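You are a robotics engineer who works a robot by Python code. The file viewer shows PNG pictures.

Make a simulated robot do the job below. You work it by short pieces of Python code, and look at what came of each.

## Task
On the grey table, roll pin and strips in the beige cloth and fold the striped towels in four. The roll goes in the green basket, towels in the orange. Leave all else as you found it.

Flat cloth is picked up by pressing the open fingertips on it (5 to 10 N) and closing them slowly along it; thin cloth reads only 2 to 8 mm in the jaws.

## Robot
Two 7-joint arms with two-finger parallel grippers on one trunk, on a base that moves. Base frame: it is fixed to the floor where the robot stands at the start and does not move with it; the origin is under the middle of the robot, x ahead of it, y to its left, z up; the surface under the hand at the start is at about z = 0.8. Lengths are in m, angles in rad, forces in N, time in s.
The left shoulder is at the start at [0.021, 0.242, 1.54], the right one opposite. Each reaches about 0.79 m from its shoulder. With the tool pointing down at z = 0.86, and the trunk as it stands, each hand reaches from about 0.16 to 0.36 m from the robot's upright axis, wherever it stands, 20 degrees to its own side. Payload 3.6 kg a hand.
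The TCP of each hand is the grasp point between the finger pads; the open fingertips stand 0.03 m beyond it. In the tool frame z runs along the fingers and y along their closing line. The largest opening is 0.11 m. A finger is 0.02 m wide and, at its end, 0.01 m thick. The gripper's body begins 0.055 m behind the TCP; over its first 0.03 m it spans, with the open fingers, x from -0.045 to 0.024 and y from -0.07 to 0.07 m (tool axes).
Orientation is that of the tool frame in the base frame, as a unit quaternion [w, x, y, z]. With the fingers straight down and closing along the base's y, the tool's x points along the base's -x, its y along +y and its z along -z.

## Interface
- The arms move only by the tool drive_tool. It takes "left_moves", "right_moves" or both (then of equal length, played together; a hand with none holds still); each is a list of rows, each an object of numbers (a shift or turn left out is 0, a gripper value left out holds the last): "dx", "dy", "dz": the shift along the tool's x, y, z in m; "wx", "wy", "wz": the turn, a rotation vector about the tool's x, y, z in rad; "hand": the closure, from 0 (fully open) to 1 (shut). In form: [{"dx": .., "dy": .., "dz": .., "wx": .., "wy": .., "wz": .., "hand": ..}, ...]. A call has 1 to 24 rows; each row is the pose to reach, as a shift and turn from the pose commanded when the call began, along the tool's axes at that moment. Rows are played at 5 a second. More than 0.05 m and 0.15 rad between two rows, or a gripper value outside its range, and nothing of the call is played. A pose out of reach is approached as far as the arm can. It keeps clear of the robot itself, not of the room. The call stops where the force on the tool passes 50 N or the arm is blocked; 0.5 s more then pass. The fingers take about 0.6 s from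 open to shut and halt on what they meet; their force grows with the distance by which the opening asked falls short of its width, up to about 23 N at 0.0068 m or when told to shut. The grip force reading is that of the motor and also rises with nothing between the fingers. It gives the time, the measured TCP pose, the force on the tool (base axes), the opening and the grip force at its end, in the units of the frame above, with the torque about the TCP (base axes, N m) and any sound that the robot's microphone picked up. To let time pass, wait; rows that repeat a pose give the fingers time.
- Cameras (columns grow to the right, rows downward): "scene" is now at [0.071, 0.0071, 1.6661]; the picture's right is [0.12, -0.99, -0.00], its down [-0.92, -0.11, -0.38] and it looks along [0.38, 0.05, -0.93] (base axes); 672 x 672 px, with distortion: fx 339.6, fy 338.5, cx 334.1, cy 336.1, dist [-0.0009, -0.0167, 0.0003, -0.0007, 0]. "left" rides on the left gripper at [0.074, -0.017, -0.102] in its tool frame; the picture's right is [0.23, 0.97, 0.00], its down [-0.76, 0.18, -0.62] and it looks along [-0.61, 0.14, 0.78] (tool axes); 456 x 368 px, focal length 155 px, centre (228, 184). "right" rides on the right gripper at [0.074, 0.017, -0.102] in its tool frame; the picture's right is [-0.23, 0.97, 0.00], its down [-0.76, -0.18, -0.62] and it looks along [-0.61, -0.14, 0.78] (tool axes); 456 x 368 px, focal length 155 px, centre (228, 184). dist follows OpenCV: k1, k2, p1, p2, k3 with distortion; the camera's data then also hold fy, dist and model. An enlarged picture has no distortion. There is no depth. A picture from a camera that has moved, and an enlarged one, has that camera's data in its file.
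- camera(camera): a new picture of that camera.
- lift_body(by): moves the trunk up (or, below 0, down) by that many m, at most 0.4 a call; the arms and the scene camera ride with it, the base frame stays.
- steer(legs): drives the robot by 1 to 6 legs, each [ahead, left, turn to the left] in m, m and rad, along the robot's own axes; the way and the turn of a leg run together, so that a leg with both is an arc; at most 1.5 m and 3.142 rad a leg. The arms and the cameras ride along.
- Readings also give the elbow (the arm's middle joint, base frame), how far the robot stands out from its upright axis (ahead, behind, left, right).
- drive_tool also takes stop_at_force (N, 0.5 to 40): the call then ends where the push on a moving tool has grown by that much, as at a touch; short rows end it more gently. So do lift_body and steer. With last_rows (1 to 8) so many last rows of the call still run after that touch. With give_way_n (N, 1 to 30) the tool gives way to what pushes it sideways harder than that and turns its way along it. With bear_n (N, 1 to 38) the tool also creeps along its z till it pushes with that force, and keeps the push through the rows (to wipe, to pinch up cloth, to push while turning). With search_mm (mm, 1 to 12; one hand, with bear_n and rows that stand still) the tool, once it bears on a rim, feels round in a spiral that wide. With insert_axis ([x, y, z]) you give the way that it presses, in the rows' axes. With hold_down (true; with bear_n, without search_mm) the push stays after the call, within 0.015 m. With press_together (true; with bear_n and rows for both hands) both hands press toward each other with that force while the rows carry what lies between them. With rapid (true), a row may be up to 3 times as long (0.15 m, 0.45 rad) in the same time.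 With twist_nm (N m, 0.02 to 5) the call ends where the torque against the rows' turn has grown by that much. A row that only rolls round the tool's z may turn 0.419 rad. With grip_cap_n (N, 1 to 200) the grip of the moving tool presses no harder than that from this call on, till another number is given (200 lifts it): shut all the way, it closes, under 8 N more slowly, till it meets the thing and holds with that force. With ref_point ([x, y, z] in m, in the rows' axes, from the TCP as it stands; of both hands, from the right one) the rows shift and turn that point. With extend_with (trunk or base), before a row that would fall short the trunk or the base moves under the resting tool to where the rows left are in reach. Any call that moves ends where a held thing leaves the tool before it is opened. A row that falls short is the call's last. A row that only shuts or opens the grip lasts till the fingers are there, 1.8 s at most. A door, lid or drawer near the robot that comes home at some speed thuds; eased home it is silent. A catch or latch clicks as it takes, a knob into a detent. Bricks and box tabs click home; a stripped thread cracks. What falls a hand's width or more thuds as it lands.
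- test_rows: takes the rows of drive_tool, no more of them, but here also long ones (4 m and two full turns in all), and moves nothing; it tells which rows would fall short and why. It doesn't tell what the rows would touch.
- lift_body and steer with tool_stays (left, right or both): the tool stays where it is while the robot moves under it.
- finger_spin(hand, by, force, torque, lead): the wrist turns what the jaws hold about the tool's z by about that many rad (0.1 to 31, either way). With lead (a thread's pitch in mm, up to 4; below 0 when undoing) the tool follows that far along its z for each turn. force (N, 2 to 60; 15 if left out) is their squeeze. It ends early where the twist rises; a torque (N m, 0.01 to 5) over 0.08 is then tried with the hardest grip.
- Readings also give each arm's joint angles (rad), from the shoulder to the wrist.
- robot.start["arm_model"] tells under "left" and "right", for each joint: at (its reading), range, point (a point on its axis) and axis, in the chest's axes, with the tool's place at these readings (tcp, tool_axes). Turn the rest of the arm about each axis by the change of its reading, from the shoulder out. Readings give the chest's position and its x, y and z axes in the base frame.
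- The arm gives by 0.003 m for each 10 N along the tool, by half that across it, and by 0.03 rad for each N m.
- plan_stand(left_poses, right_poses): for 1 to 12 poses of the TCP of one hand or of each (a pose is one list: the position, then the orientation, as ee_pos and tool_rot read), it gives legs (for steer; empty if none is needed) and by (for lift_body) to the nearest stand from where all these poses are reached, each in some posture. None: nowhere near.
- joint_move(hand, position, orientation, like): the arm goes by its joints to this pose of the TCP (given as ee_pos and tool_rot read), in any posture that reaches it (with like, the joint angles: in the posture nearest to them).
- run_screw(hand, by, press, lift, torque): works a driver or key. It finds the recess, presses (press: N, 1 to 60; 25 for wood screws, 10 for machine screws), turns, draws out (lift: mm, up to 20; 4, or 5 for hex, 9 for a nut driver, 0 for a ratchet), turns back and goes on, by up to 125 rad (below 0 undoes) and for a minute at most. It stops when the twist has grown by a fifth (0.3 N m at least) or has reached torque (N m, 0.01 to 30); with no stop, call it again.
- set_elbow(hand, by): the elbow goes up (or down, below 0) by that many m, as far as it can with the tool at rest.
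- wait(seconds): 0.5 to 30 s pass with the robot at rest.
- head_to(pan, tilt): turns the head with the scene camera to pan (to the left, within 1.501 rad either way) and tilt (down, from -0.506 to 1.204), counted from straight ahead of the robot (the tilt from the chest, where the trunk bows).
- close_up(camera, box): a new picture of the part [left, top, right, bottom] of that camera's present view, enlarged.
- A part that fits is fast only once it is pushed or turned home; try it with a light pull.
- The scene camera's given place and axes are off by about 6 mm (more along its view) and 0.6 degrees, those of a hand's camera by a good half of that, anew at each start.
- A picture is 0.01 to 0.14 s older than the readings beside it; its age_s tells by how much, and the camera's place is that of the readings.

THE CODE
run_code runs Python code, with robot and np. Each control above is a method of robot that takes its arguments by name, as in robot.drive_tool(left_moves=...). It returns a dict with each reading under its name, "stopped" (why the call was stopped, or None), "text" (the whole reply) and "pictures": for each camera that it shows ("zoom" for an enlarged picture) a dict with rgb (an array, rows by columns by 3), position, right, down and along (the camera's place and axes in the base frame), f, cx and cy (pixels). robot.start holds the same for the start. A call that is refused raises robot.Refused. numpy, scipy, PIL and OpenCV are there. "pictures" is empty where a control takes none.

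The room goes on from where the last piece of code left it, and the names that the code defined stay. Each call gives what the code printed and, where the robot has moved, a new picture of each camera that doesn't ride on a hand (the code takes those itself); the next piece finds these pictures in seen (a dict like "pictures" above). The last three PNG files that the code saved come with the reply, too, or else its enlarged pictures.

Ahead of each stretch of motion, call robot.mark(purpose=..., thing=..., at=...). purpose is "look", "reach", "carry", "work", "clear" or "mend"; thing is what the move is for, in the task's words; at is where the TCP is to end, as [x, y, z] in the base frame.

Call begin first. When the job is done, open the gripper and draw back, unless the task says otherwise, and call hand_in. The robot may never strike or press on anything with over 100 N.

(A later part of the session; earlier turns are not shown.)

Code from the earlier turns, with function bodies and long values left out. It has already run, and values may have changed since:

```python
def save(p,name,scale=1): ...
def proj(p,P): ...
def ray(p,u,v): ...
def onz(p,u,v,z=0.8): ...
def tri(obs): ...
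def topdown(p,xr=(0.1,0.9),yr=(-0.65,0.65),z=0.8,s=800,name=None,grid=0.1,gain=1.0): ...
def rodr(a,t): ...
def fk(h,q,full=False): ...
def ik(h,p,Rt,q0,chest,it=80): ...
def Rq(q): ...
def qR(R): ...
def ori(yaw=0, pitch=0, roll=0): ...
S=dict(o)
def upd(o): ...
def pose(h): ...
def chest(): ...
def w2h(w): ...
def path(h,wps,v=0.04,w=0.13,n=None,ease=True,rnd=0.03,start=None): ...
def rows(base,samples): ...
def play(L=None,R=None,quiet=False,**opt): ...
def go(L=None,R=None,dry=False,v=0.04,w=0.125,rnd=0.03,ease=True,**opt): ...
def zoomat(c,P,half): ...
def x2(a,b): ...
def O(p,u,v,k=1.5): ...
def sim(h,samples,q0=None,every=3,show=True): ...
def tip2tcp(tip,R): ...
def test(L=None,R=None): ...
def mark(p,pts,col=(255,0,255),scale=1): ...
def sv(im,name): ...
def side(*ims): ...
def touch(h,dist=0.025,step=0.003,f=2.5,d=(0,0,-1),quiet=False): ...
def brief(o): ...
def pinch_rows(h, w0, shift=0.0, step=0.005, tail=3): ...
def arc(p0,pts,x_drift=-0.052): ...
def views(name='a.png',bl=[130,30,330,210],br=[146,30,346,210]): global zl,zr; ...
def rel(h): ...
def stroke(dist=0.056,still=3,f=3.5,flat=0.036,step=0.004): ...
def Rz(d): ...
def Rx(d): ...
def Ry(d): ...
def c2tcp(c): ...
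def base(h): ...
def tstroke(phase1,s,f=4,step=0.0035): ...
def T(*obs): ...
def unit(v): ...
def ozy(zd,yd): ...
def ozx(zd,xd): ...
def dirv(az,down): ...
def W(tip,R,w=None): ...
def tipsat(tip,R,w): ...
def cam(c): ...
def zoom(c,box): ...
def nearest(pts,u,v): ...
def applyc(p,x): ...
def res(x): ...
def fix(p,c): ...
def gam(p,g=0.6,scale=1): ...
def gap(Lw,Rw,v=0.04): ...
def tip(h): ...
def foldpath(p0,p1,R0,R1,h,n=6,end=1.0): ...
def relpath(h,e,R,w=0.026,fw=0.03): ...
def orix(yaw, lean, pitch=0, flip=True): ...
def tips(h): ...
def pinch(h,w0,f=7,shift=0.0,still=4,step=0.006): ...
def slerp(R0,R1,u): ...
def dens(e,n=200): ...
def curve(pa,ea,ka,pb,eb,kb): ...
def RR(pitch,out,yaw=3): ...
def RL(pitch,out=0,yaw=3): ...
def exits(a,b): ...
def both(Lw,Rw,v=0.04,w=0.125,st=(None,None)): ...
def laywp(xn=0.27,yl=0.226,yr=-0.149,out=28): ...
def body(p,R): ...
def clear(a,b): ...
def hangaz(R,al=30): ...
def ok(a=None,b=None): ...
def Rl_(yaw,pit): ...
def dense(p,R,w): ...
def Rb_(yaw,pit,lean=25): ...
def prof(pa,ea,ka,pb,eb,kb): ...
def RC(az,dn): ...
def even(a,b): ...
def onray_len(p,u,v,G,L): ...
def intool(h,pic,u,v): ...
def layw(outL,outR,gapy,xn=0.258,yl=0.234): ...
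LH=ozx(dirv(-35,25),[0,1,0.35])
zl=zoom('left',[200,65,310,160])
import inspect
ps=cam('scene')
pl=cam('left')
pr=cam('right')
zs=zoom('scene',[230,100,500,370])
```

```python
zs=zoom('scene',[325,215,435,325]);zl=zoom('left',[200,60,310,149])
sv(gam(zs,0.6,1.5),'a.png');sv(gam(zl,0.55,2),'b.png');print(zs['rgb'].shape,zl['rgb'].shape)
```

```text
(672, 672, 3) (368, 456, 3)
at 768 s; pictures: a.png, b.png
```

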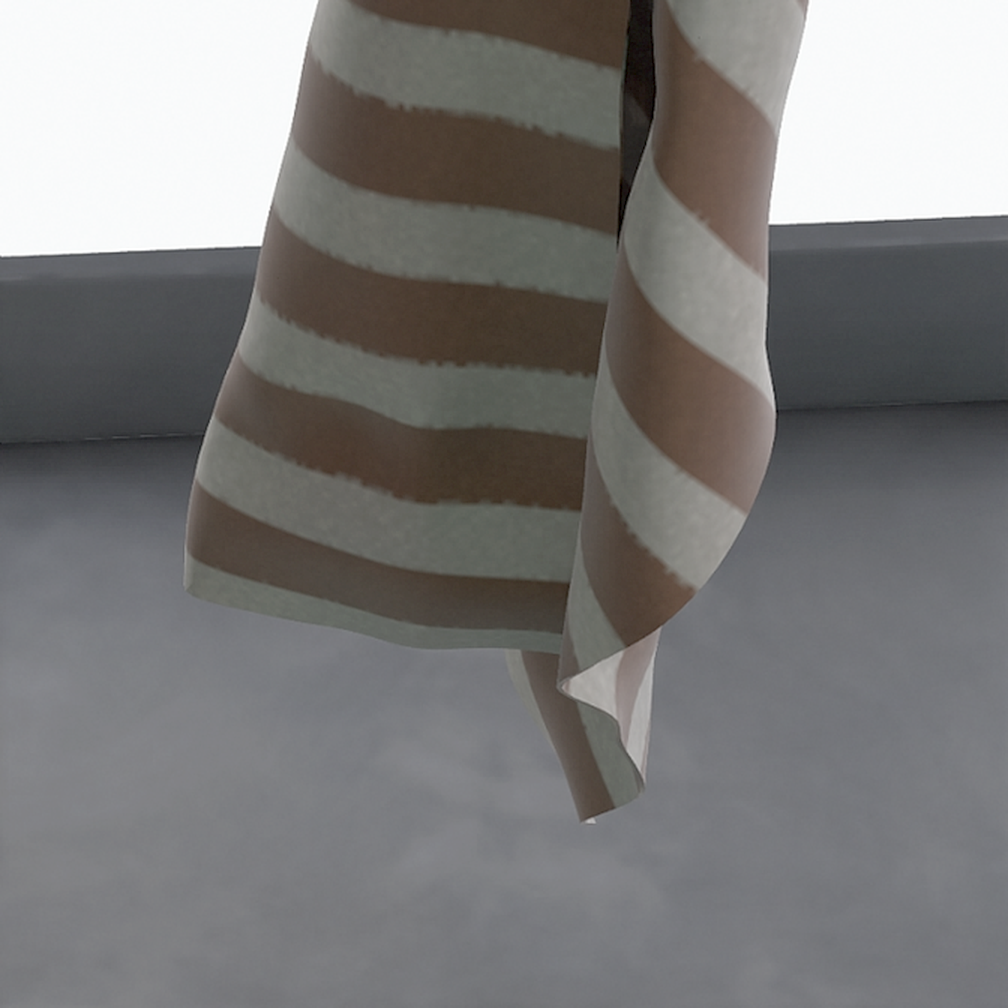

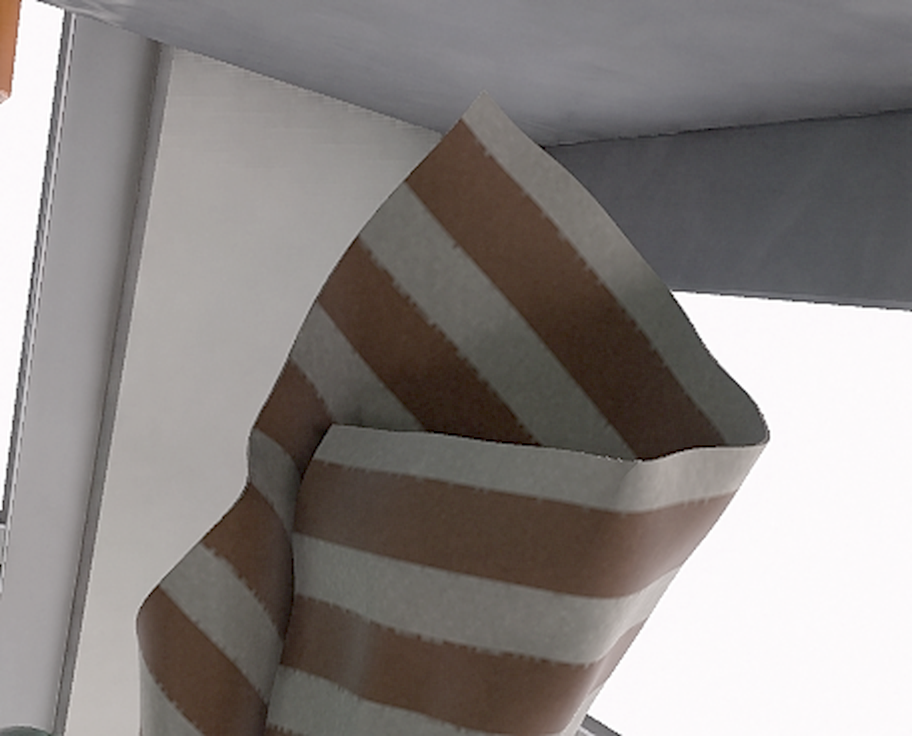

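```python
C=T((zs,590,823,1.5),(zl,483,90,2))
b1=T((zs,583,821,1.5),(zl,463,120,2))
b2=T((zs,615,808,1.5),(zl,405,182,2))
b3=T((zs,642,790,1.5),(zl,358,238,2))
k=T((zs,186,592,1.5),(zl,636,462,2))
k2=T((zs,186,592,1.5),(zl,768,437,2))
for uv in [(255,428),(247,483),(290,355)]:
    T((zs,560,688,1.5),(zl,*uv,2))
zs2=zoom('scene',[375,275,410,310]);sv(gam(zs2,0.6,1),'a.png')
print(S['trunk travel left (down, up)'],S['left_joint angles'],S['right_joint angles'],robot.start['arm_model']['left'])
```

```text
[0.5997 0.0318 0.8501] [0.0004 0.0004]
[0.5944 0.0351 0.8575] [0. 0.]
[0.5853 0.0307 0.8727] [0.0001 0.0001]
[0.5779 0.0273 0.8868] [0.0002 0.0002]
[0.6062 0.1305 0.9192] [0.0003 0.0003]
[0.6285 0.1329 0.9047] [0.0061 0.0061]
[0.5553 0.0528 0.9366] [0.0051 0.0051]
[0.5516 0.0557 0.9464] [0.0009 0.0009]
[0.5649 0.0491 0.9214] [0.0087 0.0087]
[-0.382, 0.381] [0.602, 0.649, -0.829, 1.517, 2.447, -0.853, -1.297] [1.611, 0.717, -0.953, 1.705, 1.735, -1.302, -0.89] {'at': [0.22497, -0.09215, -0.29601, 1.43484, 0.67597, -2.06856, 0.99658], 'range': [[-1.15192, 2.96706], [-0.40143, 2.56563], [-2.56563, 2.56563], [0.03491, 2.51327], [-2.86234, 2.86234], [-2.86234, 2.86234], [-3.00197, 3.00197]], 'point': [[0.0195, 0.1738, 0.0002], [0.0195, 0.2418, 0.0002], [0.0403, 0.2332, -0.0906], [0.1159, 0.2046, -0.2956], [0.206, 0.1754, -0.3148], [0.3917, 0.1166, -0.294], [0.3916, 0.1168, -0.349]], 'axis': [[0.0, -1.0, 0.0001], [0.9747, 0.0, 0.2235], [-0.2225, 0.0921, 0.9706], [-0.304, -0.9524, 0.0207], [-0.9479, 0.3003, -0.1062], [-0.731, -0.4651, 0.4994], [0.0008, -0.003, 1.0]], 'slides': [False, False, False, False, False, False, False], 'tcp': [0.3915, 0.1172, -0.484], 'tool_axes': [[-1.0, 0.0092, 0.0008], [0.0092, 1.0, 0.003], [-0.0008, 0.003, -1.0]]}
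at 768 s; pictures: a.png
```

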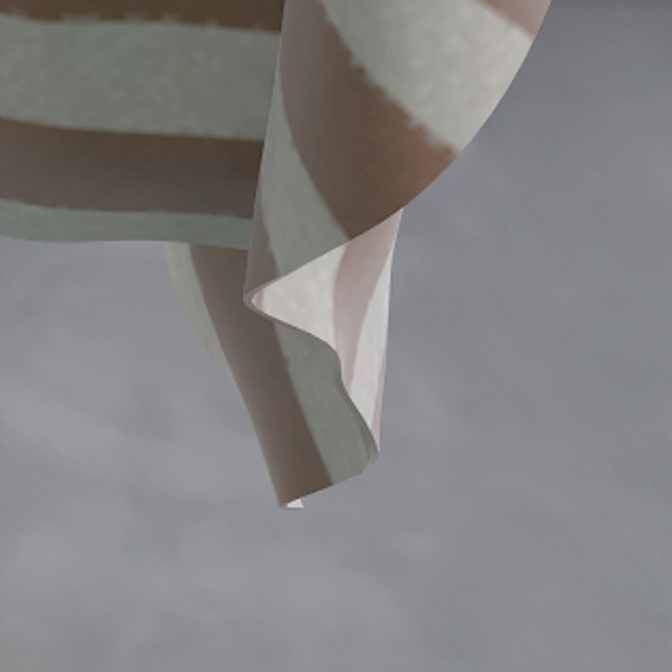

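```python
print('stripe border 1')
c1=curve(zs,[(583,820),(565,772),(545,720),(522,655)],1.5,zl,np.array([(463,120),(560,232),(640,335),(722,440)]),2)
print('stripe border 2')
c2=curve(zs,[(615,808),(600,770),(585,725),(580,702)],1.5,zl,np.array([(405,182),(457,245),(550,357),(633,455)]),2)
print('flap edge')
c3=curve(zs,[(186,592),(250,608),(350,630),(420,647),(500,649),(558,652)],1.5,zl,np.array([(768,437),(700,449),(636,462),(540,445),(430,432),(330,425)]),2)
for c in (c1,c2):
    d=unit(c[2]-c[0]);print(d,np.degrees(np.arctan2(d[1],d[0])),np.degrees(np.arcsin(d[2])))
```

```text
stripe border 1
[0.595 0.035 0.858] 0.0001 0
[0.604 0.039 0.863] 0.0001 26
[0.615 0.044 0.87 ] 0.0001 53
[0.628 0.049 0.878] 0.0001 85
stripe border 2
[0.585 0.031 0.873] 0.0001 0
[0.592 0.034 0.878] 0.0 22
[0.601 0.038 0.883] 0.0001 48
[0.606 0.039 0.886] 0.0 60
flap edge
[0.607 0.131 0.919] 0.0 58
[0.601 0.117 0.92 ] 0.0001 86
[0.592 0.095 0.922] 0.0 125
[0.585 0.08  0.924] 0.0001 151
[0.583 0.064 0.926] 0.0001 170
[0.581 0.051 0.928] 0.0 183
[0.8017 0.3495 0.4849] 23.557242267963893 29.007609891682016
[0.7837 0.3418 0.5186] 23.564842438336004 31.241247133714854
at 768 s; pictures: none, as the robot has not moved
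```

```python
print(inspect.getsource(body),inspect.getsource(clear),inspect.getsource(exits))
R2=pose('right')[1]
for yaw,G in [(-30,[0.56,0.18,1.51]),(-40,[0.56,0.16,1.51]),(-20,[0.55,0.19,1.51])]:
    R3=Rz(yaw)@R2;G=np.array(G)
    Cn=G+Rz(yaw)@(C-tip('right'));az=23.5+yaw
    Rg=RC(az,-26)
    tg=Cn+0.025*Rg[:,2]-0.011*Rg[:,0]
    a,b=both([W(tg-0.075*Rg[:,2]+[0,0.03,0],RC(az-12,-15)),W(tg-0.055*Rg[:,2],Rg)],[W(G,R3)])
    t=ok(a,b);print(yaw,len(a),np.round(tg,3),t[:300])
    q,eL=sim('left',a,every=20);q,eR=sim('right',b,every=20)
```

```text
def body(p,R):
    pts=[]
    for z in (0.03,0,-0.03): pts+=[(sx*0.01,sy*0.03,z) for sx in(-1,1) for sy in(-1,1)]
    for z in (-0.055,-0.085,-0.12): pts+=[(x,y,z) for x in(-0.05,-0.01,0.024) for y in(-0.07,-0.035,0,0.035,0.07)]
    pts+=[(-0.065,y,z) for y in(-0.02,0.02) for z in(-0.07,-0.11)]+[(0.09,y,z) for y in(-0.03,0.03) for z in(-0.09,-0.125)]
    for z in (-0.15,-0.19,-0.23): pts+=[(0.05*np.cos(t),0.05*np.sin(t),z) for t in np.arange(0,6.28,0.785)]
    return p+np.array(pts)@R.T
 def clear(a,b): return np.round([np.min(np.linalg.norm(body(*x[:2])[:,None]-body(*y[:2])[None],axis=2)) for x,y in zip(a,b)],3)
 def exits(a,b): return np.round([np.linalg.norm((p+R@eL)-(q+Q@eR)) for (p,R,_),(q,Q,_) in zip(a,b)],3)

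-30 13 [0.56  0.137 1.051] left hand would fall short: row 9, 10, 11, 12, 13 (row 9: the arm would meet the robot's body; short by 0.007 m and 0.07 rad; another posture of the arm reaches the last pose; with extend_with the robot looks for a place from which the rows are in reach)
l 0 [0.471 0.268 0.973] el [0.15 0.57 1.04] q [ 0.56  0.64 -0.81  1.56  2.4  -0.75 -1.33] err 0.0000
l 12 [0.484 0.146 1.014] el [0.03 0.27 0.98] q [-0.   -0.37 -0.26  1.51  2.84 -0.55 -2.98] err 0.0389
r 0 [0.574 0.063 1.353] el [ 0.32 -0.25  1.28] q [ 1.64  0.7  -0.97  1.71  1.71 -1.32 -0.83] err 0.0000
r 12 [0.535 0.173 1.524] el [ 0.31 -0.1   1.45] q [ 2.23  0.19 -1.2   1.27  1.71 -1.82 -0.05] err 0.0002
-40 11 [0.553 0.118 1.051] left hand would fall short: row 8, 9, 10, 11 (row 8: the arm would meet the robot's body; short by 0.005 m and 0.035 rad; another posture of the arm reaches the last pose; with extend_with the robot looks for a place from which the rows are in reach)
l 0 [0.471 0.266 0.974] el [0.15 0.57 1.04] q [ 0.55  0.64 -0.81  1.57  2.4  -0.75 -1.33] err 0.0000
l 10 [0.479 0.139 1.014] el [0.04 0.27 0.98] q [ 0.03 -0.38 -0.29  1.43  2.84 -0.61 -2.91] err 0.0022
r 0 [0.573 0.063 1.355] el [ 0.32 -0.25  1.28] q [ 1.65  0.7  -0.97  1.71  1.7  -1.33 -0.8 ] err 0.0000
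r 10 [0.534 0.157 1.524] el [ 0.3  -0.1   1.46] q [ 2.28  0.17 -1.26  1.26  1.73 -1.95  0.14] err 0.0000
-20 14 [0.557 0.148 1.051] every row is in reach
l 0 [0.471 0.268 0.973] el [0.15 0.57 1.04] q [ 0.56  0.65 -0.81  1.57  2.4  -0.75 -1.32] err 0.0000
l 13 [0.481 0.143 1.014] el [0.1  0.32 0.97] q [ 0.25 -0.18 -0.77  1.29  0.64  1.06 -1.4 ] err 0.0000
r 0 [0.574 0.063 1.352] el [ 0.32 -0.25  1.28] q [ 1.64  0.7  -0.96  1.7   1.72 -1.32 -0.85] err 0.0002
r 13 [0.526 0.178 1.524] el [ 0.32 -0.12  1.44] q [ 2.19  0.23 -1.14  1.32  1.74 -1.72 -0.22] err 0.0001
at 768 s; pictures: scene
```

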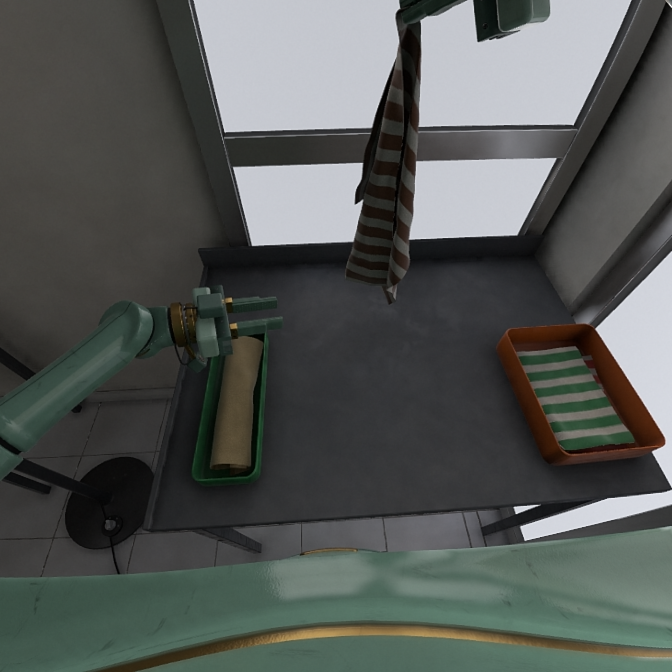

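```python
for tg in ([0.56,0.14,1.02],[0.58,0.08,1.02],[0.56,0.2,1.0]):
  tg=np.array(tg)
  for az in (-65,-50,-35,-20):
    s=''
    for dn in (-10,-18,-26):
        Rg=RC(az,dn)
        a=path('left',[W(tg-0.055*Rg[:,2],Rg),W(tg,Rg)],0.04,0.125)
        q,eL=sim('left',a,show=False);q2,e=ik('left',a[-1][0],a[-1][1],q,chest())
        s+=' | %d q=%s e=%.3f el=%s'%(dn,np.round(q[4:],2),e,np.round(eL[-1],2))
    print(tg,az,s)
```

```text
[0.56 0.14 1.02] -65  | -10 q=[ 2.56 -0.84 -1.6 ] e=0.000 el=[0.2  0.45 1.02] | -18 q=[ 2.72 -1.03 -1.74] e=0.000 el=[0.2  0.42 1.01] | -26 q=[ 2.8  -1.29 -1.78] e=0.000 el=[0.21 0.38 1.02]
[0.56 0.14 1.02] -50  | -10 q=[ 2.33 -0.45 -1.71] e=0.000 el=[0.16 0.43 0.99] | -18 q=[ 2.53 -0.69 -1.91] e=0.000 el=[0.15 0.4  0.98] | -26 q=[ 2.72 -0.94 -2.04] e=0.000 el=[0.16 0.37 0.99]
[0.56 0.14 1.02] -35  | -10 q=[ 2.05 -0.16 -1.8 ] e=0.000 el=[0.12 0.39 0.97] | -18 q=[ 2.35 -0.5  -2.12] e=0.000 el=[0.11 0.34 0.97] | -26 q=[ 2.58 -0.78 -2.28] e=0.000 el=[0.12 0.32 0.98]
[0.56 0.14 1.02] -20  | -10 q=[ 1.55  0.44 -1.57] e=0.000 el=[0.14 0.4  0.98] | -18 q=[ 2.51 -0.41 -2.62] e=0.000 el=[0.08 0.28 0.98] | -26 q=[ 2.79 -0.68 -2.75] e=0.000 el=[0.1  0.28 0.99]
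[0.58 0.08 1.02] -65  | -10 q=[ 2.53 -0.84 -1.68] e=0.000 el=[0.23 0.39 1.03] | -18 q=[ 2.71 -1.06 -1.83] e=0.000 el=[0.23 0.36 1.04] | -26 q=[ 2.84 -1.43 -1.93] e=0.000 el=[0.26 0.33 1.07]
[0.58 0.08 1.02] -50  | -10 q=[ 2.28 -0.46 -1.78] e=0.000 el=[0.18 0.38 1.  ] | -18 q=[ 2.5  -0.72 -2.01] e=0.000 el=[0.18 0.35 1.  ] | -26 q=[ 2.71 -1.   -2.16] e=0.000 el=[0.19 0.32 1.02]
[0.58 0.08 1.02] -35  | -10 q=[ 1.99 -0.25 -1.91] e=0.000 el=[0.14 0.32 0.99] | -18 q=[ 2.34 -0.56 -2.26] e=0.000 el=[0.14 0.29 1.  ] | -26 q=[ 2.65 -0.83 -2.46] e=0.000 el=[0.16 0.28 1.01]
[0.58 0.08 1.02] -20  | -10 q=[ 1.5   0.63 -1.5 ] e=0.000 el=[0.18 0.37 1.  ] | -18 q=[ 2.84 -0.26 -2.98] e=0.031 el=[0.11 0.29 0.99] | -26 q=[ 2.84 -0.62 -2.83] e=0.031 el=[0.13 0.28 1.  ]
[0.56 0.2  1.  ] -65  | -10 q=[ 2.68 -1.   -1.61] e=0.000 el=[0.2  0.47 1.02] | -18 q=[ 2.76 -1.22 -1.67] e=0.000 el=[0.2  0.44 1.01] | -26 q=[ 2.79 -1.49 -1.68] e=0.000 el=[0.21 0.4  1.02]
[0.56 0.2  1.  ] -50  | -10 q=[ 2.47 -0.6  -1.74] e=0.000 el=[0.15 0.46 0.99] | -18 q=[ 2.65 -0.82 -1.9 ] e=0.000 el=[0.15 0.43 0.98] | -26 q=[ 2.77 -1.08 -1.96] e=0.000 el=[0.16 0.4  0.99]
[0.56 0.2  1.  ] -35  | -10 q=[ 2.24 -0.3  -1.87] e=0.000 el=[0.11 0.42 0.97] | -18 q=[ 2.48 -0.59 -2.1 ] e=0.000 el=[0.11 0.38 0.97] | -26 q=[ 2.69 -0.85 -2.22] e=0.000 el=[0.12 0.36 0.97]
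[0.56 0.2  1.  ] -20  | -10 q=[ 1.96 -0.21 -2.  ] e=0.000 el=[0.07 0.33 0.96] | -18 q=[ 2.34 -0.53 -2.34] e=0.000 el=[0.08 0.3  0.97] | -26 q=[ 2.6  -0.8  -2.48] e=0.000 el=[0.1  0.29 0.98]
at 768 s; pictures: none, as the robot has not moved
```

```python
for yaw,G in [(-65,[0.575,0.14,1.485]),(-68,[0.585,0.11,1.485]),(-60,[0.57,0.16,1.485])]:
    R3=Rz(yaw)@R2;G=np.array(G)
    Cn=G+Rz(yaw)@(C-tip('right'));az=23.5+yaw
    Rg=RC(az,-22)
    tg=Cn+0.025*Rg[:,2]-0.011*Rg[:,0]
    a,b=both([W(tg-0.07*Rg[:,2],Rg)],[W(G,R3)],w=0.1)
    t=ok(a,b);print(yaw,len(a),np.round(tg,3),t[:300], 'low',np.round(min(body(*x[:2])[:,2].min() for x in a),3))
    q,eL=sim('left',a,every=20);q,eR=sim('right',b,every=20)
```

```text
-65 14 [0.551 0.104 1.025] every row is in reach low 0.855
l 0 [0.472 0.268 0.971] el [0.15 0.57 1.04] q [ 0.58  0.63 -0.81  1.52  2.44 -0.82 -1.33] err 0.0000
l 13 [0.482 0.165 0.987] el [0.08 0.36 0.96] q [ 0.16 -0.08 -0.34  1.42  2.51 -0.71 -2.12] err 0.0002
r 0 [0.575 0.061 1.351] el [ 0.32 -0.25  1.28] q [ 1.64  0.7  -0.98  1.72  1.69 -1.32 -0.79] err 0.0000
r 13 [0.55  0.149 1.499] el [ 0.3  -0.04  1.46] q [ 2.31 -0.01 -1.43  1.05  1.8  -2.26  0.55] err 0.0000
-68 14 [0.56  0.075 1.025] every row is in reach low 0.855
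l 0 [0.472 0.267 0.971] el [0.15 0.57 1.04] q [ 0.58  0.63 -0.81  1.52  2.44 -0.82 -1.32] err 0.0000
l 13 [0.493 0.14  0.987] el [0.1  0.35 0.97] q [ 0.23 -0.11 -0.37  1.32  2.52 -0.74 -2.11] err 0.0002
r 0 [0.575 0.06  1.351] el [ 0.32 -0.25  1.28] q [ 1.64  0.71 -0.97  1.72  1.69 -1.32 -0.79] err 0.0000
r 13 [0.56  0.12  1.499] el [ 0.3  -0.05  1.46] q [ 2.3   0.04 -1.44  1.06  1.79 -2.28  0.56] err 0.0000
-60 13 [0.55  0.122 1.025] every row is in reach low 0.855
l 0 [0.472 0.269 0.971] el [0.15 0.57 1.04] q [ 0.57  0.63 -0.81  1.53  2.44 -0.81 -1.33] err 0.0000
l 12 [0.475 0.177 0.987] el [0.06 0.35 0.96] q [ 0.09 -0.12 -0.29  1.48  2.48 -0.68 -2.18] err 0.0000
r 0 [0.574 0.063 1.352] el [ 0.32 -0.25  1.28] q [ 1.65  0.7  -0.98  1.72  1.69 -1.33 -0.79] err 0.0000
r 12 [0.544 0.166 1.499] el [ 0.3  -0.04  1.46] q [ 2.31 -0.01 -1.4   1.08  1.77 -2.2   0.49] err 0.0000
at 768 s; pictures: scene
```

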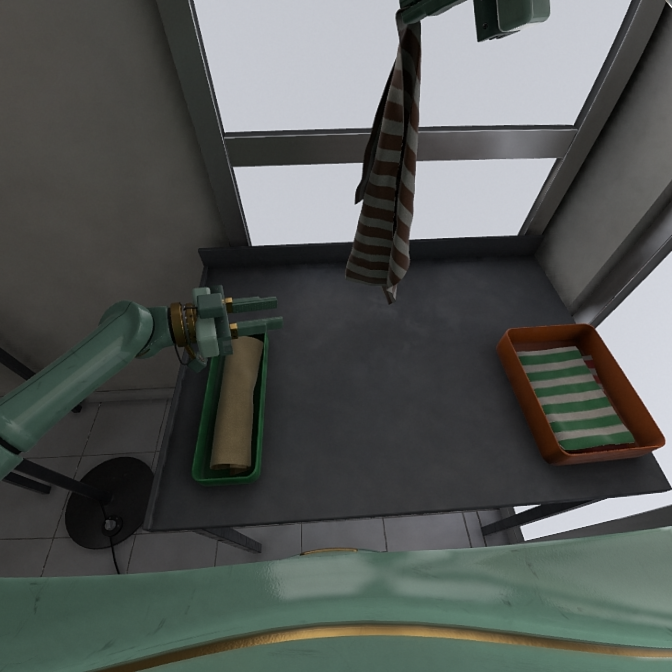

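```python
yaw=-65;G=np.array([0.575,0.14,1.50]);R3=Rz(yaw)@R2
Cn=G+Rz(yaw)@(C-tip('right'));az=23.5+yaw
Rg=RC(az,-22);tg=Cn+0.025*Rg[:,2]-0.011*Rg[:,0]
a,b=both([W(tg-0.07*Rg[:,2],Rg)],[W(G,R3)],w=0.085)
t=ok(a,b);print(len(a),t)
if 'every row' in t:
    robot.mark(purpose="mend",thing="brown striped towel",at=[float(x) for x in a[-1][0]])
    o=play(a,b);upd(robot.wait(seconds=2.5))
    zs=zoomat('scene',Cn+[0,0,0.03],60);zl=zoomat('left',Cn+[0,0,0.02],75)
    sv(gam(zs,0.6,1.5),'a.png');sv(gam(zl,0.55,2),'b.png')
```

```text
16 every row is in reach
t=771.9 stop=None
 l p=[0.4822, 0.1659, 1.0024] F=[0.5, -0.4, 0.5] w=0.0351 gf=0.1 q=[0.16, -0.07, -0.36, 1.48, 2.45, -0.65, -2.07] el=[0.07, 0.37, 0.96]
 r p=[0.5491, 0.1486, 1.5138] F=[-1.4, -1.4, 0.7] w=0.0019 gf=22.9 q=[2.34, -0.04, -1.43, 0.98, 1.8, -2.24, 0.5] el=[0.29, -0.03, 1.47]
 !! stops so far: 1
at 774 s; pictures: scene, a.png, b.png
```

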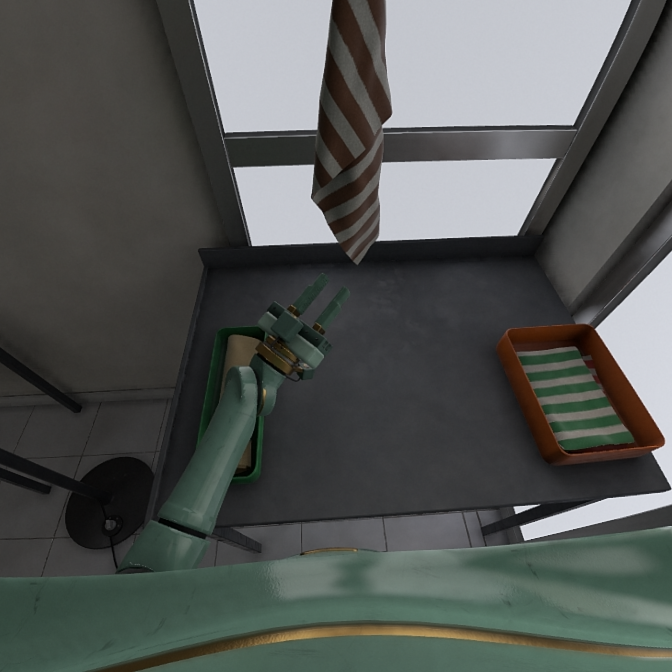

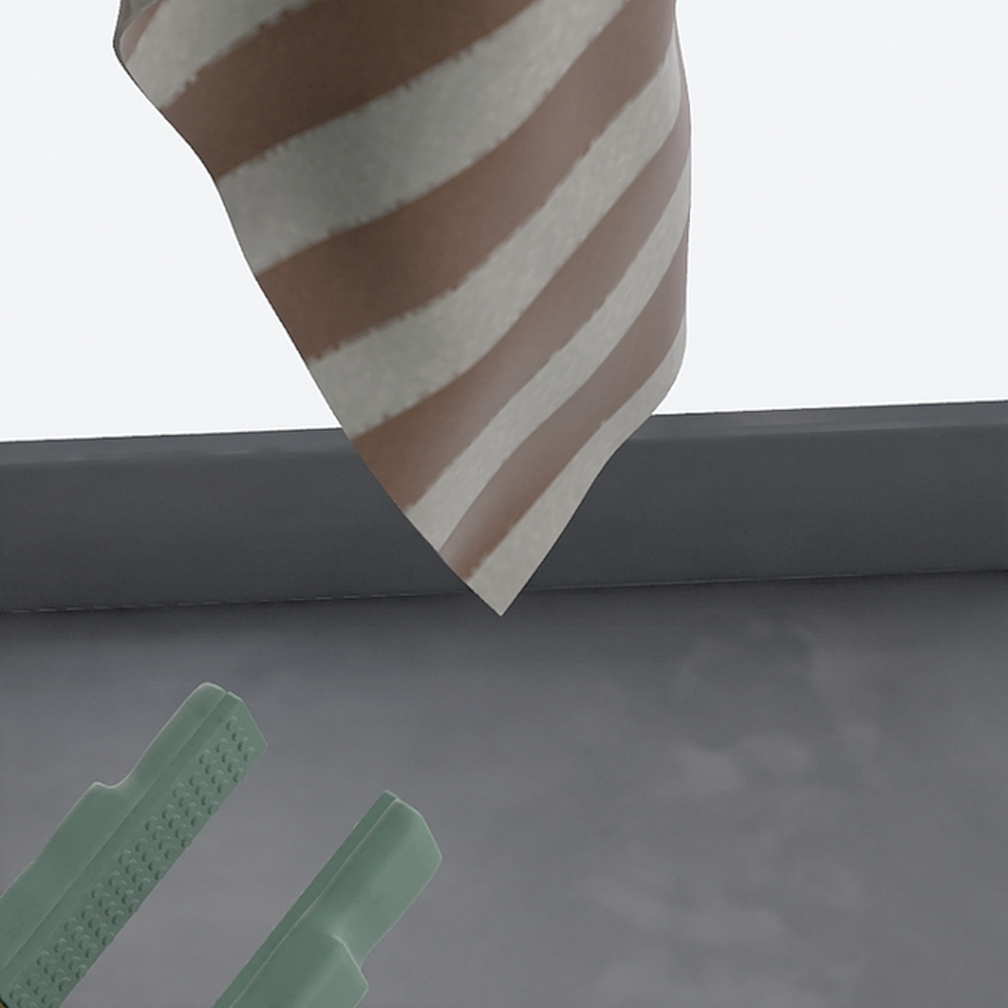

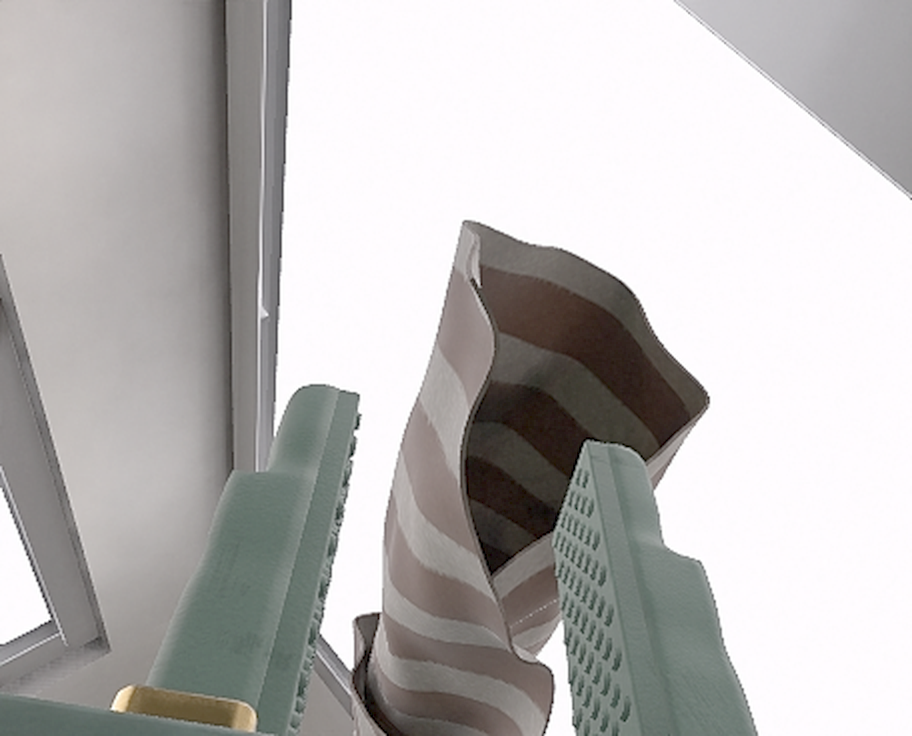

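```python
C=T((zs,500,615,1.5),(zl,467,222,2))
e=curve(zs,[(467,582),(440,555),(405,513),(352,440),(308,362)],1.5,zl,np.array([(467,222),(479,245),(480,283),(494,335),(489,375),(470,415),(462,460),(470,520),(492,580)]),2)
s_=curve(zs,[(540,555),(580,505),(610,455),(655,412)],1.5,zl,np.array([(467,222),(520,243),(560,250),(620,282),(650,328),(708,397)]),2)
p,R=pose('left')
print(np.round((C-p)@R,4));print(np.round((e-p)@R,4));print(np.round((s_-p)@R,4))
print('scene offset check',proj(zs,tipsat(p,R,0.035)[0])*1.5 if False else '')
zs_=zoom('scene',[zs['box'][0],zs['box'][1],zs['box'][2],zs['box'][3]]) if 'box' in zs else None
tp=[p+R@np.array([x,y,0.03]) for x in(-0.01,0.01) for y in(-0.0175,0.0175)]
sv(mark(zs,tp,scale=1.5),'a.png');sv(mark(zl,tp,scale=2),'b.png')
```

```text
[0.5433 0.1106 1.0141] [0.0046 0.0046]
[0.539 0.122 1.029] 0.0 68
[0.53  0.128 1.044] 0.0 117
[0.527 0.136 1.057] 0.0 153
[0.528 0.146 1.073] 0.0 191
[0.534 0.15  1.084] 0.004 199
[0.556 0.107 1.022] 0.0 27
[0.562 0.099 1.029] 0.0 19
[0.569 0.093 1.036] 0.0 17
[0.574 0.084 1.043] 0.0 6
[ 0.0196 -0.0005  0.0807]
[[ 0.0012  0.0053  0.0762]
 [-0.0163  0.0041  0.0716]
 [-0.0307  0.0074  0.0697]
 [-0.0476  0.0158  0.07  ]
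 [-0.0579  0.0226  0.0755]]
[[0.0165 0.0046 0.0946]
 [0.0133 0.0031 0.1067]
 [0.0101 0.0034 0.1177]
 [0.0074 0.0002 0.129 ]]
scene offset check
at 774 s; pictures: a.png, b.png
```

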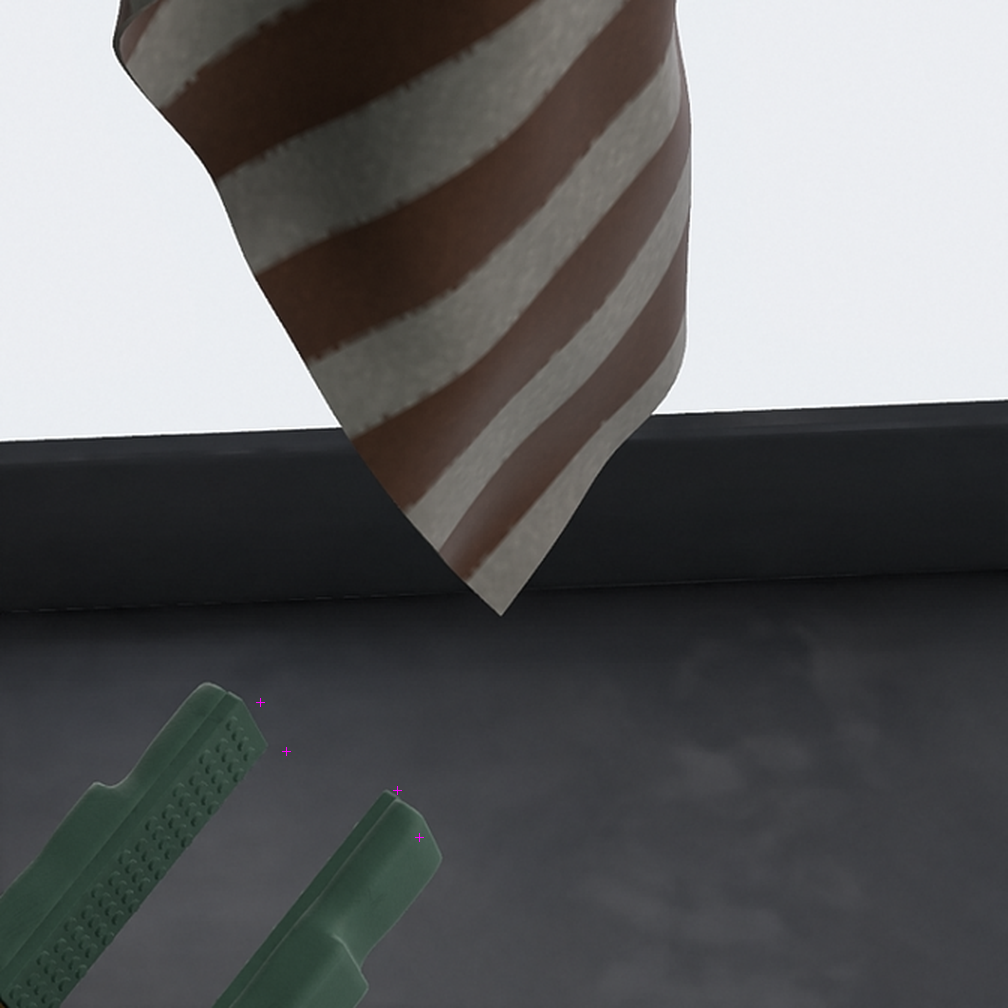

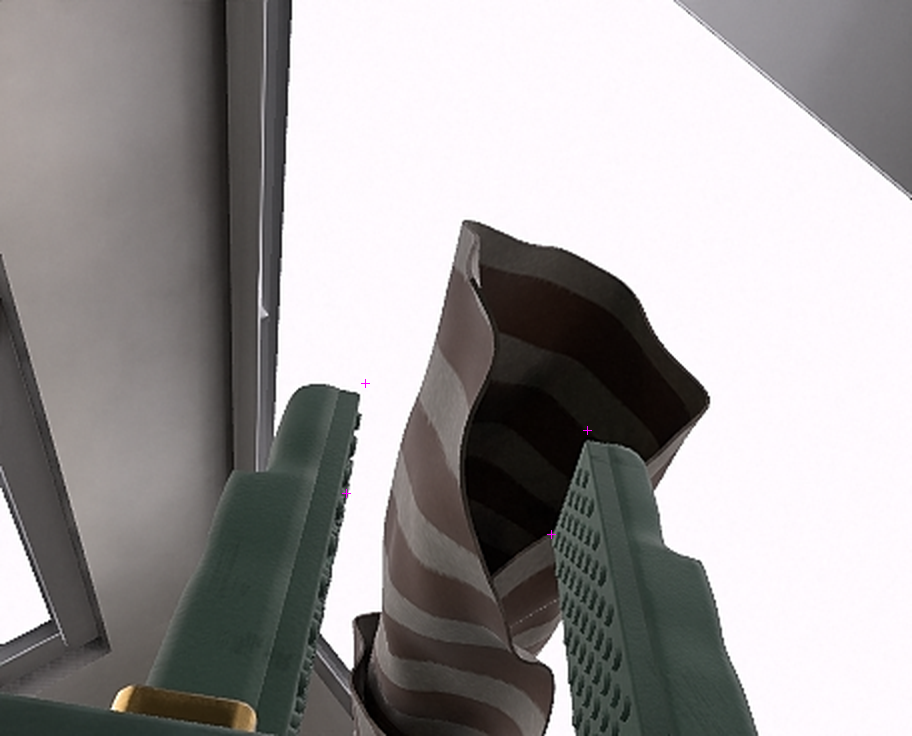

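```python
p,R=pose('left');tg=p+R@np.array([0.0,0.003,0.102]);Rg=RC(az,-30)
a=path('left',[W(tg-0.03*Rg[:,2],Rg),W(tg,Rg)],0.018,0.06)
t=ok(a);print(len(a),t,np.round(min(body(*x[:2])[:,2].min() for x in a),3));q,_=sim('left',a,every=20)
if 'every row' in t:
    robot.mark(purpose="mend",thing="brown striped towel",at=[float(x) for x in a[-1][0]])
    o=play(a)
    zs=zoomat('scene',tg,40);zl=zoomat('left',tg,75)
    sv(gam(zs,0.6,1.5),'a.png');sv(gam(zl,0.55,2),'b.png')
```

```text
5 left hand would fall short: row 4, 5 (row 4: the arm would meet the robot's body; short by 0.004 m and 0.0 rad; another posture of the arm reaches the last pose; with extend_with the robot looks for a place from which the rows are in reach) 0.855
l 0 [0.493 0.157 1.005] el [0.09 0.35 0.96] q [ 0.2  -0.12 -0.32  1.39  2.5  -0.73 -2.11] err 0.0000
l 4 [0.536 0.122 1.025] el [0.14 0.31 0.99] q [ 0.38 -0.28 -0.24  1.1   2.61 -0.9  -2.22] err 0.0003
at 774 s; pictures: scene
```

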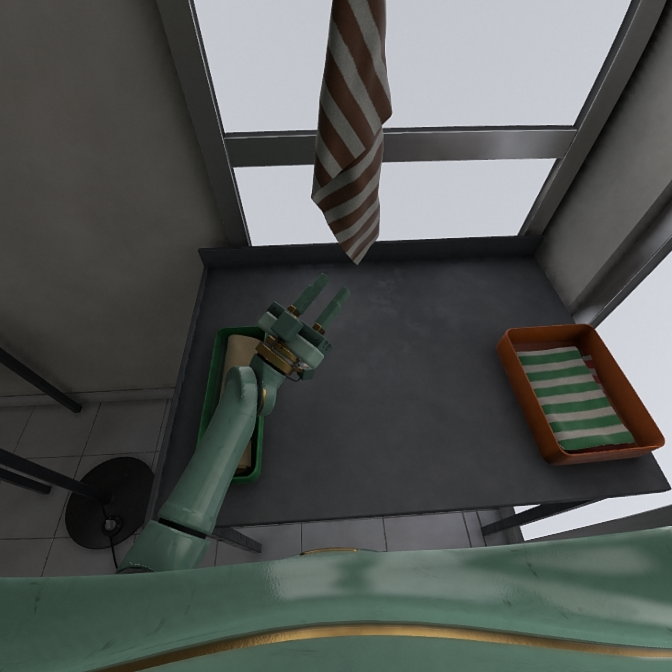

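```python
for az2,dn in [(-47,-28),(-50,-27),(-50,-24),(-53,-24)]:
    Rg=RC(az2,dn)
    a=path('left',[W(tg-0.032*Rg[:,2],Rg),W(tg,Rg)],0.016,0.06)
    t=ok(a);print(az2,dn,len(a),t[:100])
    if 'every row' in t: break
if 'every row' in t:
    robot.mark(purpose="mend",thing="brown striped towel",at=[float(x) for x in a[-1][0]])
    o=play(a)
    zs=zoomat('scene',tg,40);zl=zoomat('left',tg,75)
    sv(gam(zs,0.6,1.5),'a.png');sv(gam(zl,0.55,2),'b.png')
```

```text
-47 -28 6 every row is in reach
t=776.1 stop=None
 l p=[0.537, 0.1237, 1.0264] F=[0.3, -0.4, 0.5] w=0.0351 gf=0.0 q=[0.42, -0.17, -0.36, 1.12, 2.66, -0.85, -2.14] el=[0.15, 0.34, 0.99]
 r p=[0.5494, 0.1477, 1.5135] F=[-1.4, -1.1, 0.7] w=0.0019 gf=23.2 q=[2.34, -0.03, -1.43, 0.98, 1.8, -2.24, 0.5] el=[0.29, -0.03, 1.47]
 !! stops so far: 1
at 777 s; pictures: scene, a.png, b.png
```

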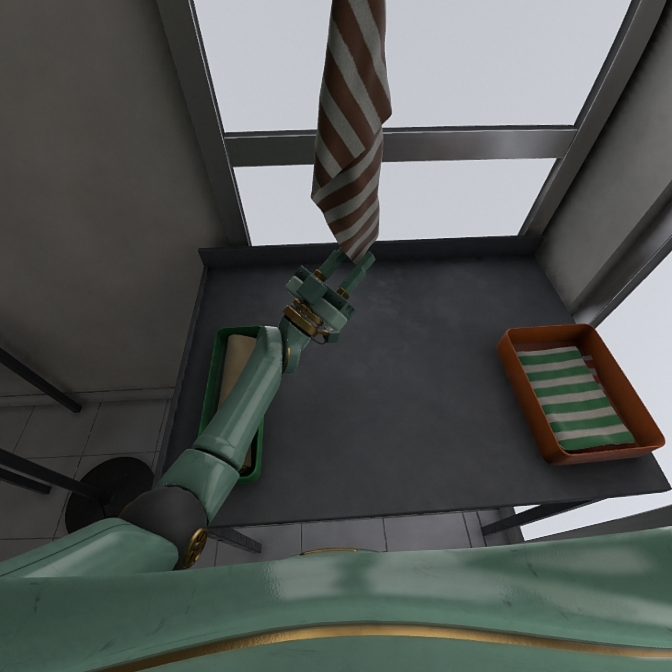

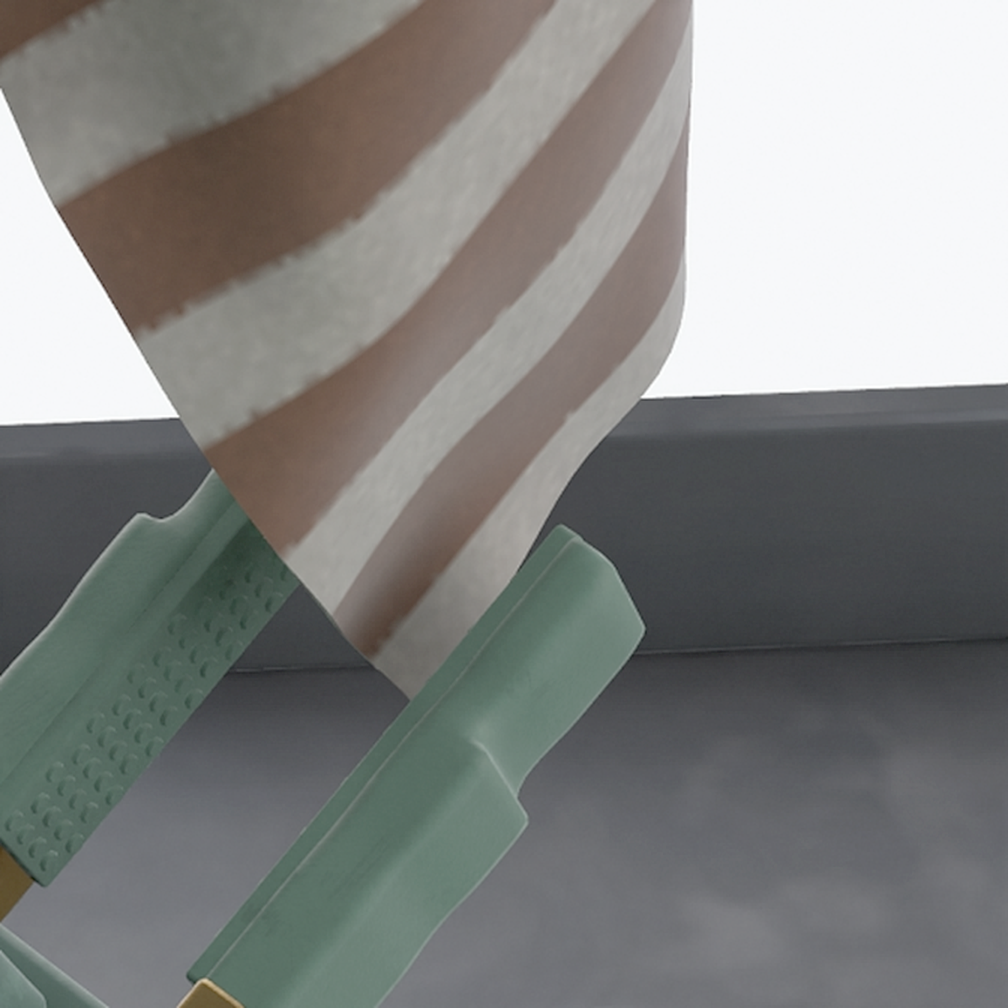

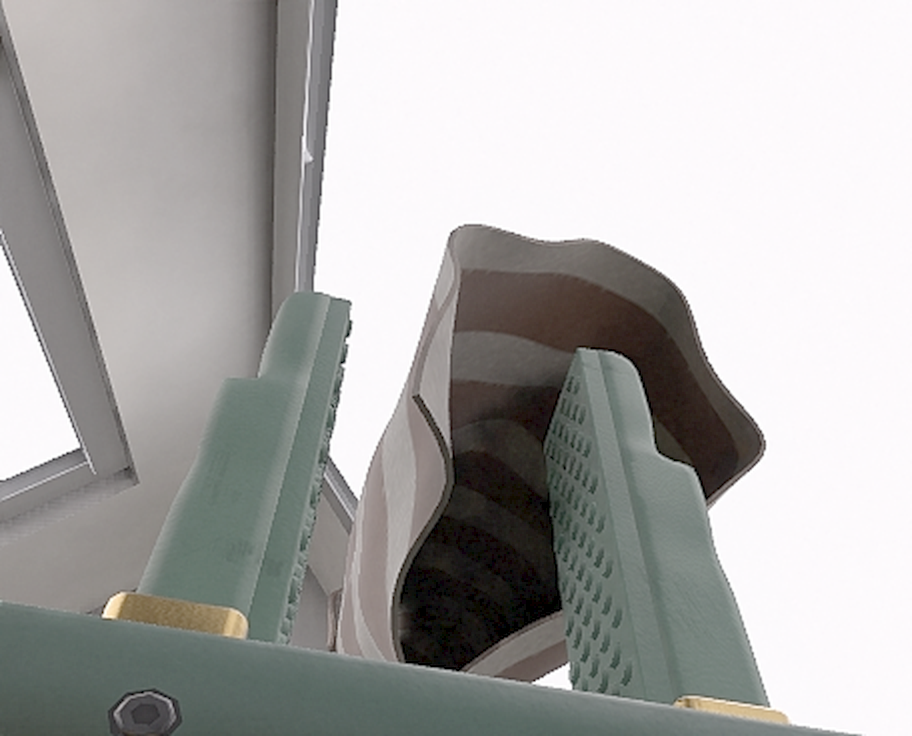

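```python
Cx=T((zs,434,726,1.5),(zl,415,397,2));p,R=pose('left');print(np.round((Cx-p)@R,4))
e=curve(zs,[(372,660),(335,620),(282,557)],1.5,zl,np.array([(415,397),(440,440),(449,480),(435,520),(405,565),(395,620)]),2);print(np.round((e-p)@R,4))
```

```text
[0.5364 0.1135 1.0187] [0.0005 0.0005]
[ 0.0101 -0.0074  0.0027]
[0.538 0.122 1.028] 0.0 65
[0.529 0.127 1.043] 0.0 157
[0.527 0.133 1.054] 0.0018 199
[[-0.0007 -0.0005  0.0029]
 [-0.0183 -0.003   0.0006]
 [-0.031  -0.0008  0.0012]]
at 777 s; pictures: none, as the robot has not moved
```

```python
p,R=base('left')
robot.mark(purpose="mend",thing="brown striped towel",at=[float(x) for x in p])
o=play([(p,R,w2h(0.018)),(p,R,1.0)],None,grip_cap_n=200)
zs=zoomat('scene',tg,40);sv(gam(zs,0.6,1.2),'a.png')
RL0=pose('left')[1];RR0=pose('right')[1];RRe=RC(55,14)
Lw=[W([0.552,0.16,1.085],slerp(RL0,LH,0.25)),W([0.55,0.225,1.17],slerp(RL0,LH,0.55)),W([0.56,0.22,1.26],slerp(RL0,LH,0.82)),W([0.575,0.17,1.305],LH)]
Rw=[W([0.585,0.04,1.41],Rz(30)@RR0),W([0.575,-0.07,1.27],slerp(Rz(55)@RR0,RRe,0.15)),W([0.555,-0.09,1.12],slerp(Rz(60)@RR0,RRe,0.55)),W([0.545,0.01,0.965],RRe)]
a,b=both(Lw,Rw,v=0.035,w=0.1)
print(len(a),ok(a,b));print(clear(a,b))
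print(np.round([np.linalg.norm(x[0]+0.02*x[1][:,2]-y[0]-0.02*y[1][:,2]) for x,y in zip(a,b)],3))
q,el=sim('left',a,every=4);q,er=sim('right',b,every=4);print(er[:,1].min())
```

```text
t=777.6 stop=None
 l p=[0.5366, 0.1239, 1.0265] F=[0.6, -0.3, 0.4] w=0.0019 gf=23.5 q=[0.42, -0.18, -0.35, 1.12, 2.67, -0.86, -2.14] el=[0.15, 0.34, 0.99]
 r p=[0.5493, 0.1477, 1.5138] F=[-1.4, -1.3, 0.9] w=0.0019 gf=23.4 q=[2.34, -0.04, -1.43, 0.98, 1.8, -2.24, 0.5] el=[0.29, -0.03, 1.47]
 !! stops so far: 1
26 every row is in reach
[0.41  0.392 0.371 0.349 0.329 0.313 0.295 0.279 0.27  0.267 0.269 0.275
 0.277 0.277 0.278 0.282 0.291 0.296 0.298 0.3   0.303 0.306 0.31  0.31
 0.313 0.315]
[0.457 0.44  0.419 0.398 0.38  0.363 0.345 0.327 0.314 0.308 0.31  0.315
 0.317 0.318 0.319 0.323 0.332 0.339 0.341 0.344 0.348 0.352 0.36  0.369
 0.377 0.384]
l 0 [0.536 0.129 1.031] el [0.15 0.35 0.99] q [ 0.42 -0.15 -0.37  1.16  2.63 -0.83 -2.14] err 0.0003
l 4 [0.535 0.165 1.062] el [0.16 0.42 0.99] q [ 0.46  0.1  -0.51  1.43  2.41 -0.58 -2.03] err 0.0000
l 8 [0.534 0.204 1.107] el [0.19 0.53 1.04] q [ 0.68  0.46 -0.79  1.68  2.13 -0.27 -1.79] err 0.0001
l 12 [0.532 0.241 1.161] el [0.24 0.61 1.21] q [ 1.39  0.81 -1.55  1.85  2.02  0.12 -1.56] err 0.0001
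l 16 [0.536 0.244 1.221] el [0.24 0.6  1.36] q [ 2.09  0.72 -2.16  1.92  2.41  0.26 -1.8 ] err 0.0000
l 20 [0.542 0.229 1.279] el [0.22 0.53 1.47] q [ 2.51  0.44 -2.46  1.89  2.64  0.23 -1.85] err 0.0000
l 24 [0.552 0.19  1.313] el [0.2  0.45 1.52] q [ 2.67  0.18 -2.54  1.77  2.84  0.13 -1.89] err 0.0053
l 25 [0.553 0.186 1.318] el [0.2  0.44 1.52] q [ 2.68  0.16 -2.54  1.75  2.84  0.1  -1.88] err 0.0089
r 0 [0.55  0.137 1.506] el [ 0.3  -0.06  1.46] q [ 2.32  0.05 -1.42  1.1   1.79 -2.21  0.5 ] err 0.0000
r 4 [0.557 0.063 1.447] el [ 0.32 -0.19  1.4 ] q [ 2.09  0.49 -1.26  1.64  1.64 -1.93  0.2 ] err 0.0000
r 8 [ 0.557 -0.023  1.357] el [ 0.28 -0.3   1.3 ] q [ 1.73  0.91 -1.05  1.9   1.6  -1.45 -0.32] err 0.0000
r 12 [ 0.552 -0.092  1.255] el [ 0.2  -0.36  1.24] q [ 1.34  1.21 -0.94  1.89  1.87 -0.97 -0.91] err 0.0000
r 16 [ 0.54  -0.108  1.15 ] el [ 0.17 -0.37  1.22] q [ 1.02  1.29 -0.94  1.85  2.15 -0.65 -1.18] err 0.0000
r 20 [ 0.533 -0.063  1.053] el [ 0.18 -0.35  1.16] q [ 0.79  1.14 -0.97  1.78  2.31 -0.42 -1.28] err 0.0000
r 24 [ 0.529 -0.019  0.981] el [ 0.18 -0.32  1.1 ] q [ 0.6   0.94 -0.9   1.66  2.44 -0.36 -1.37] err 0.0000
r 25 [ 0.528 -0.014  0.972] el [ 0.18 -0.31  1.09] q [ 0.58  0.91 -0.89  1.64  2.46 -0.36 -1.38] err 0.0002
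-0.37332442604010463
at 778 s; pictures: scene, a.png
```

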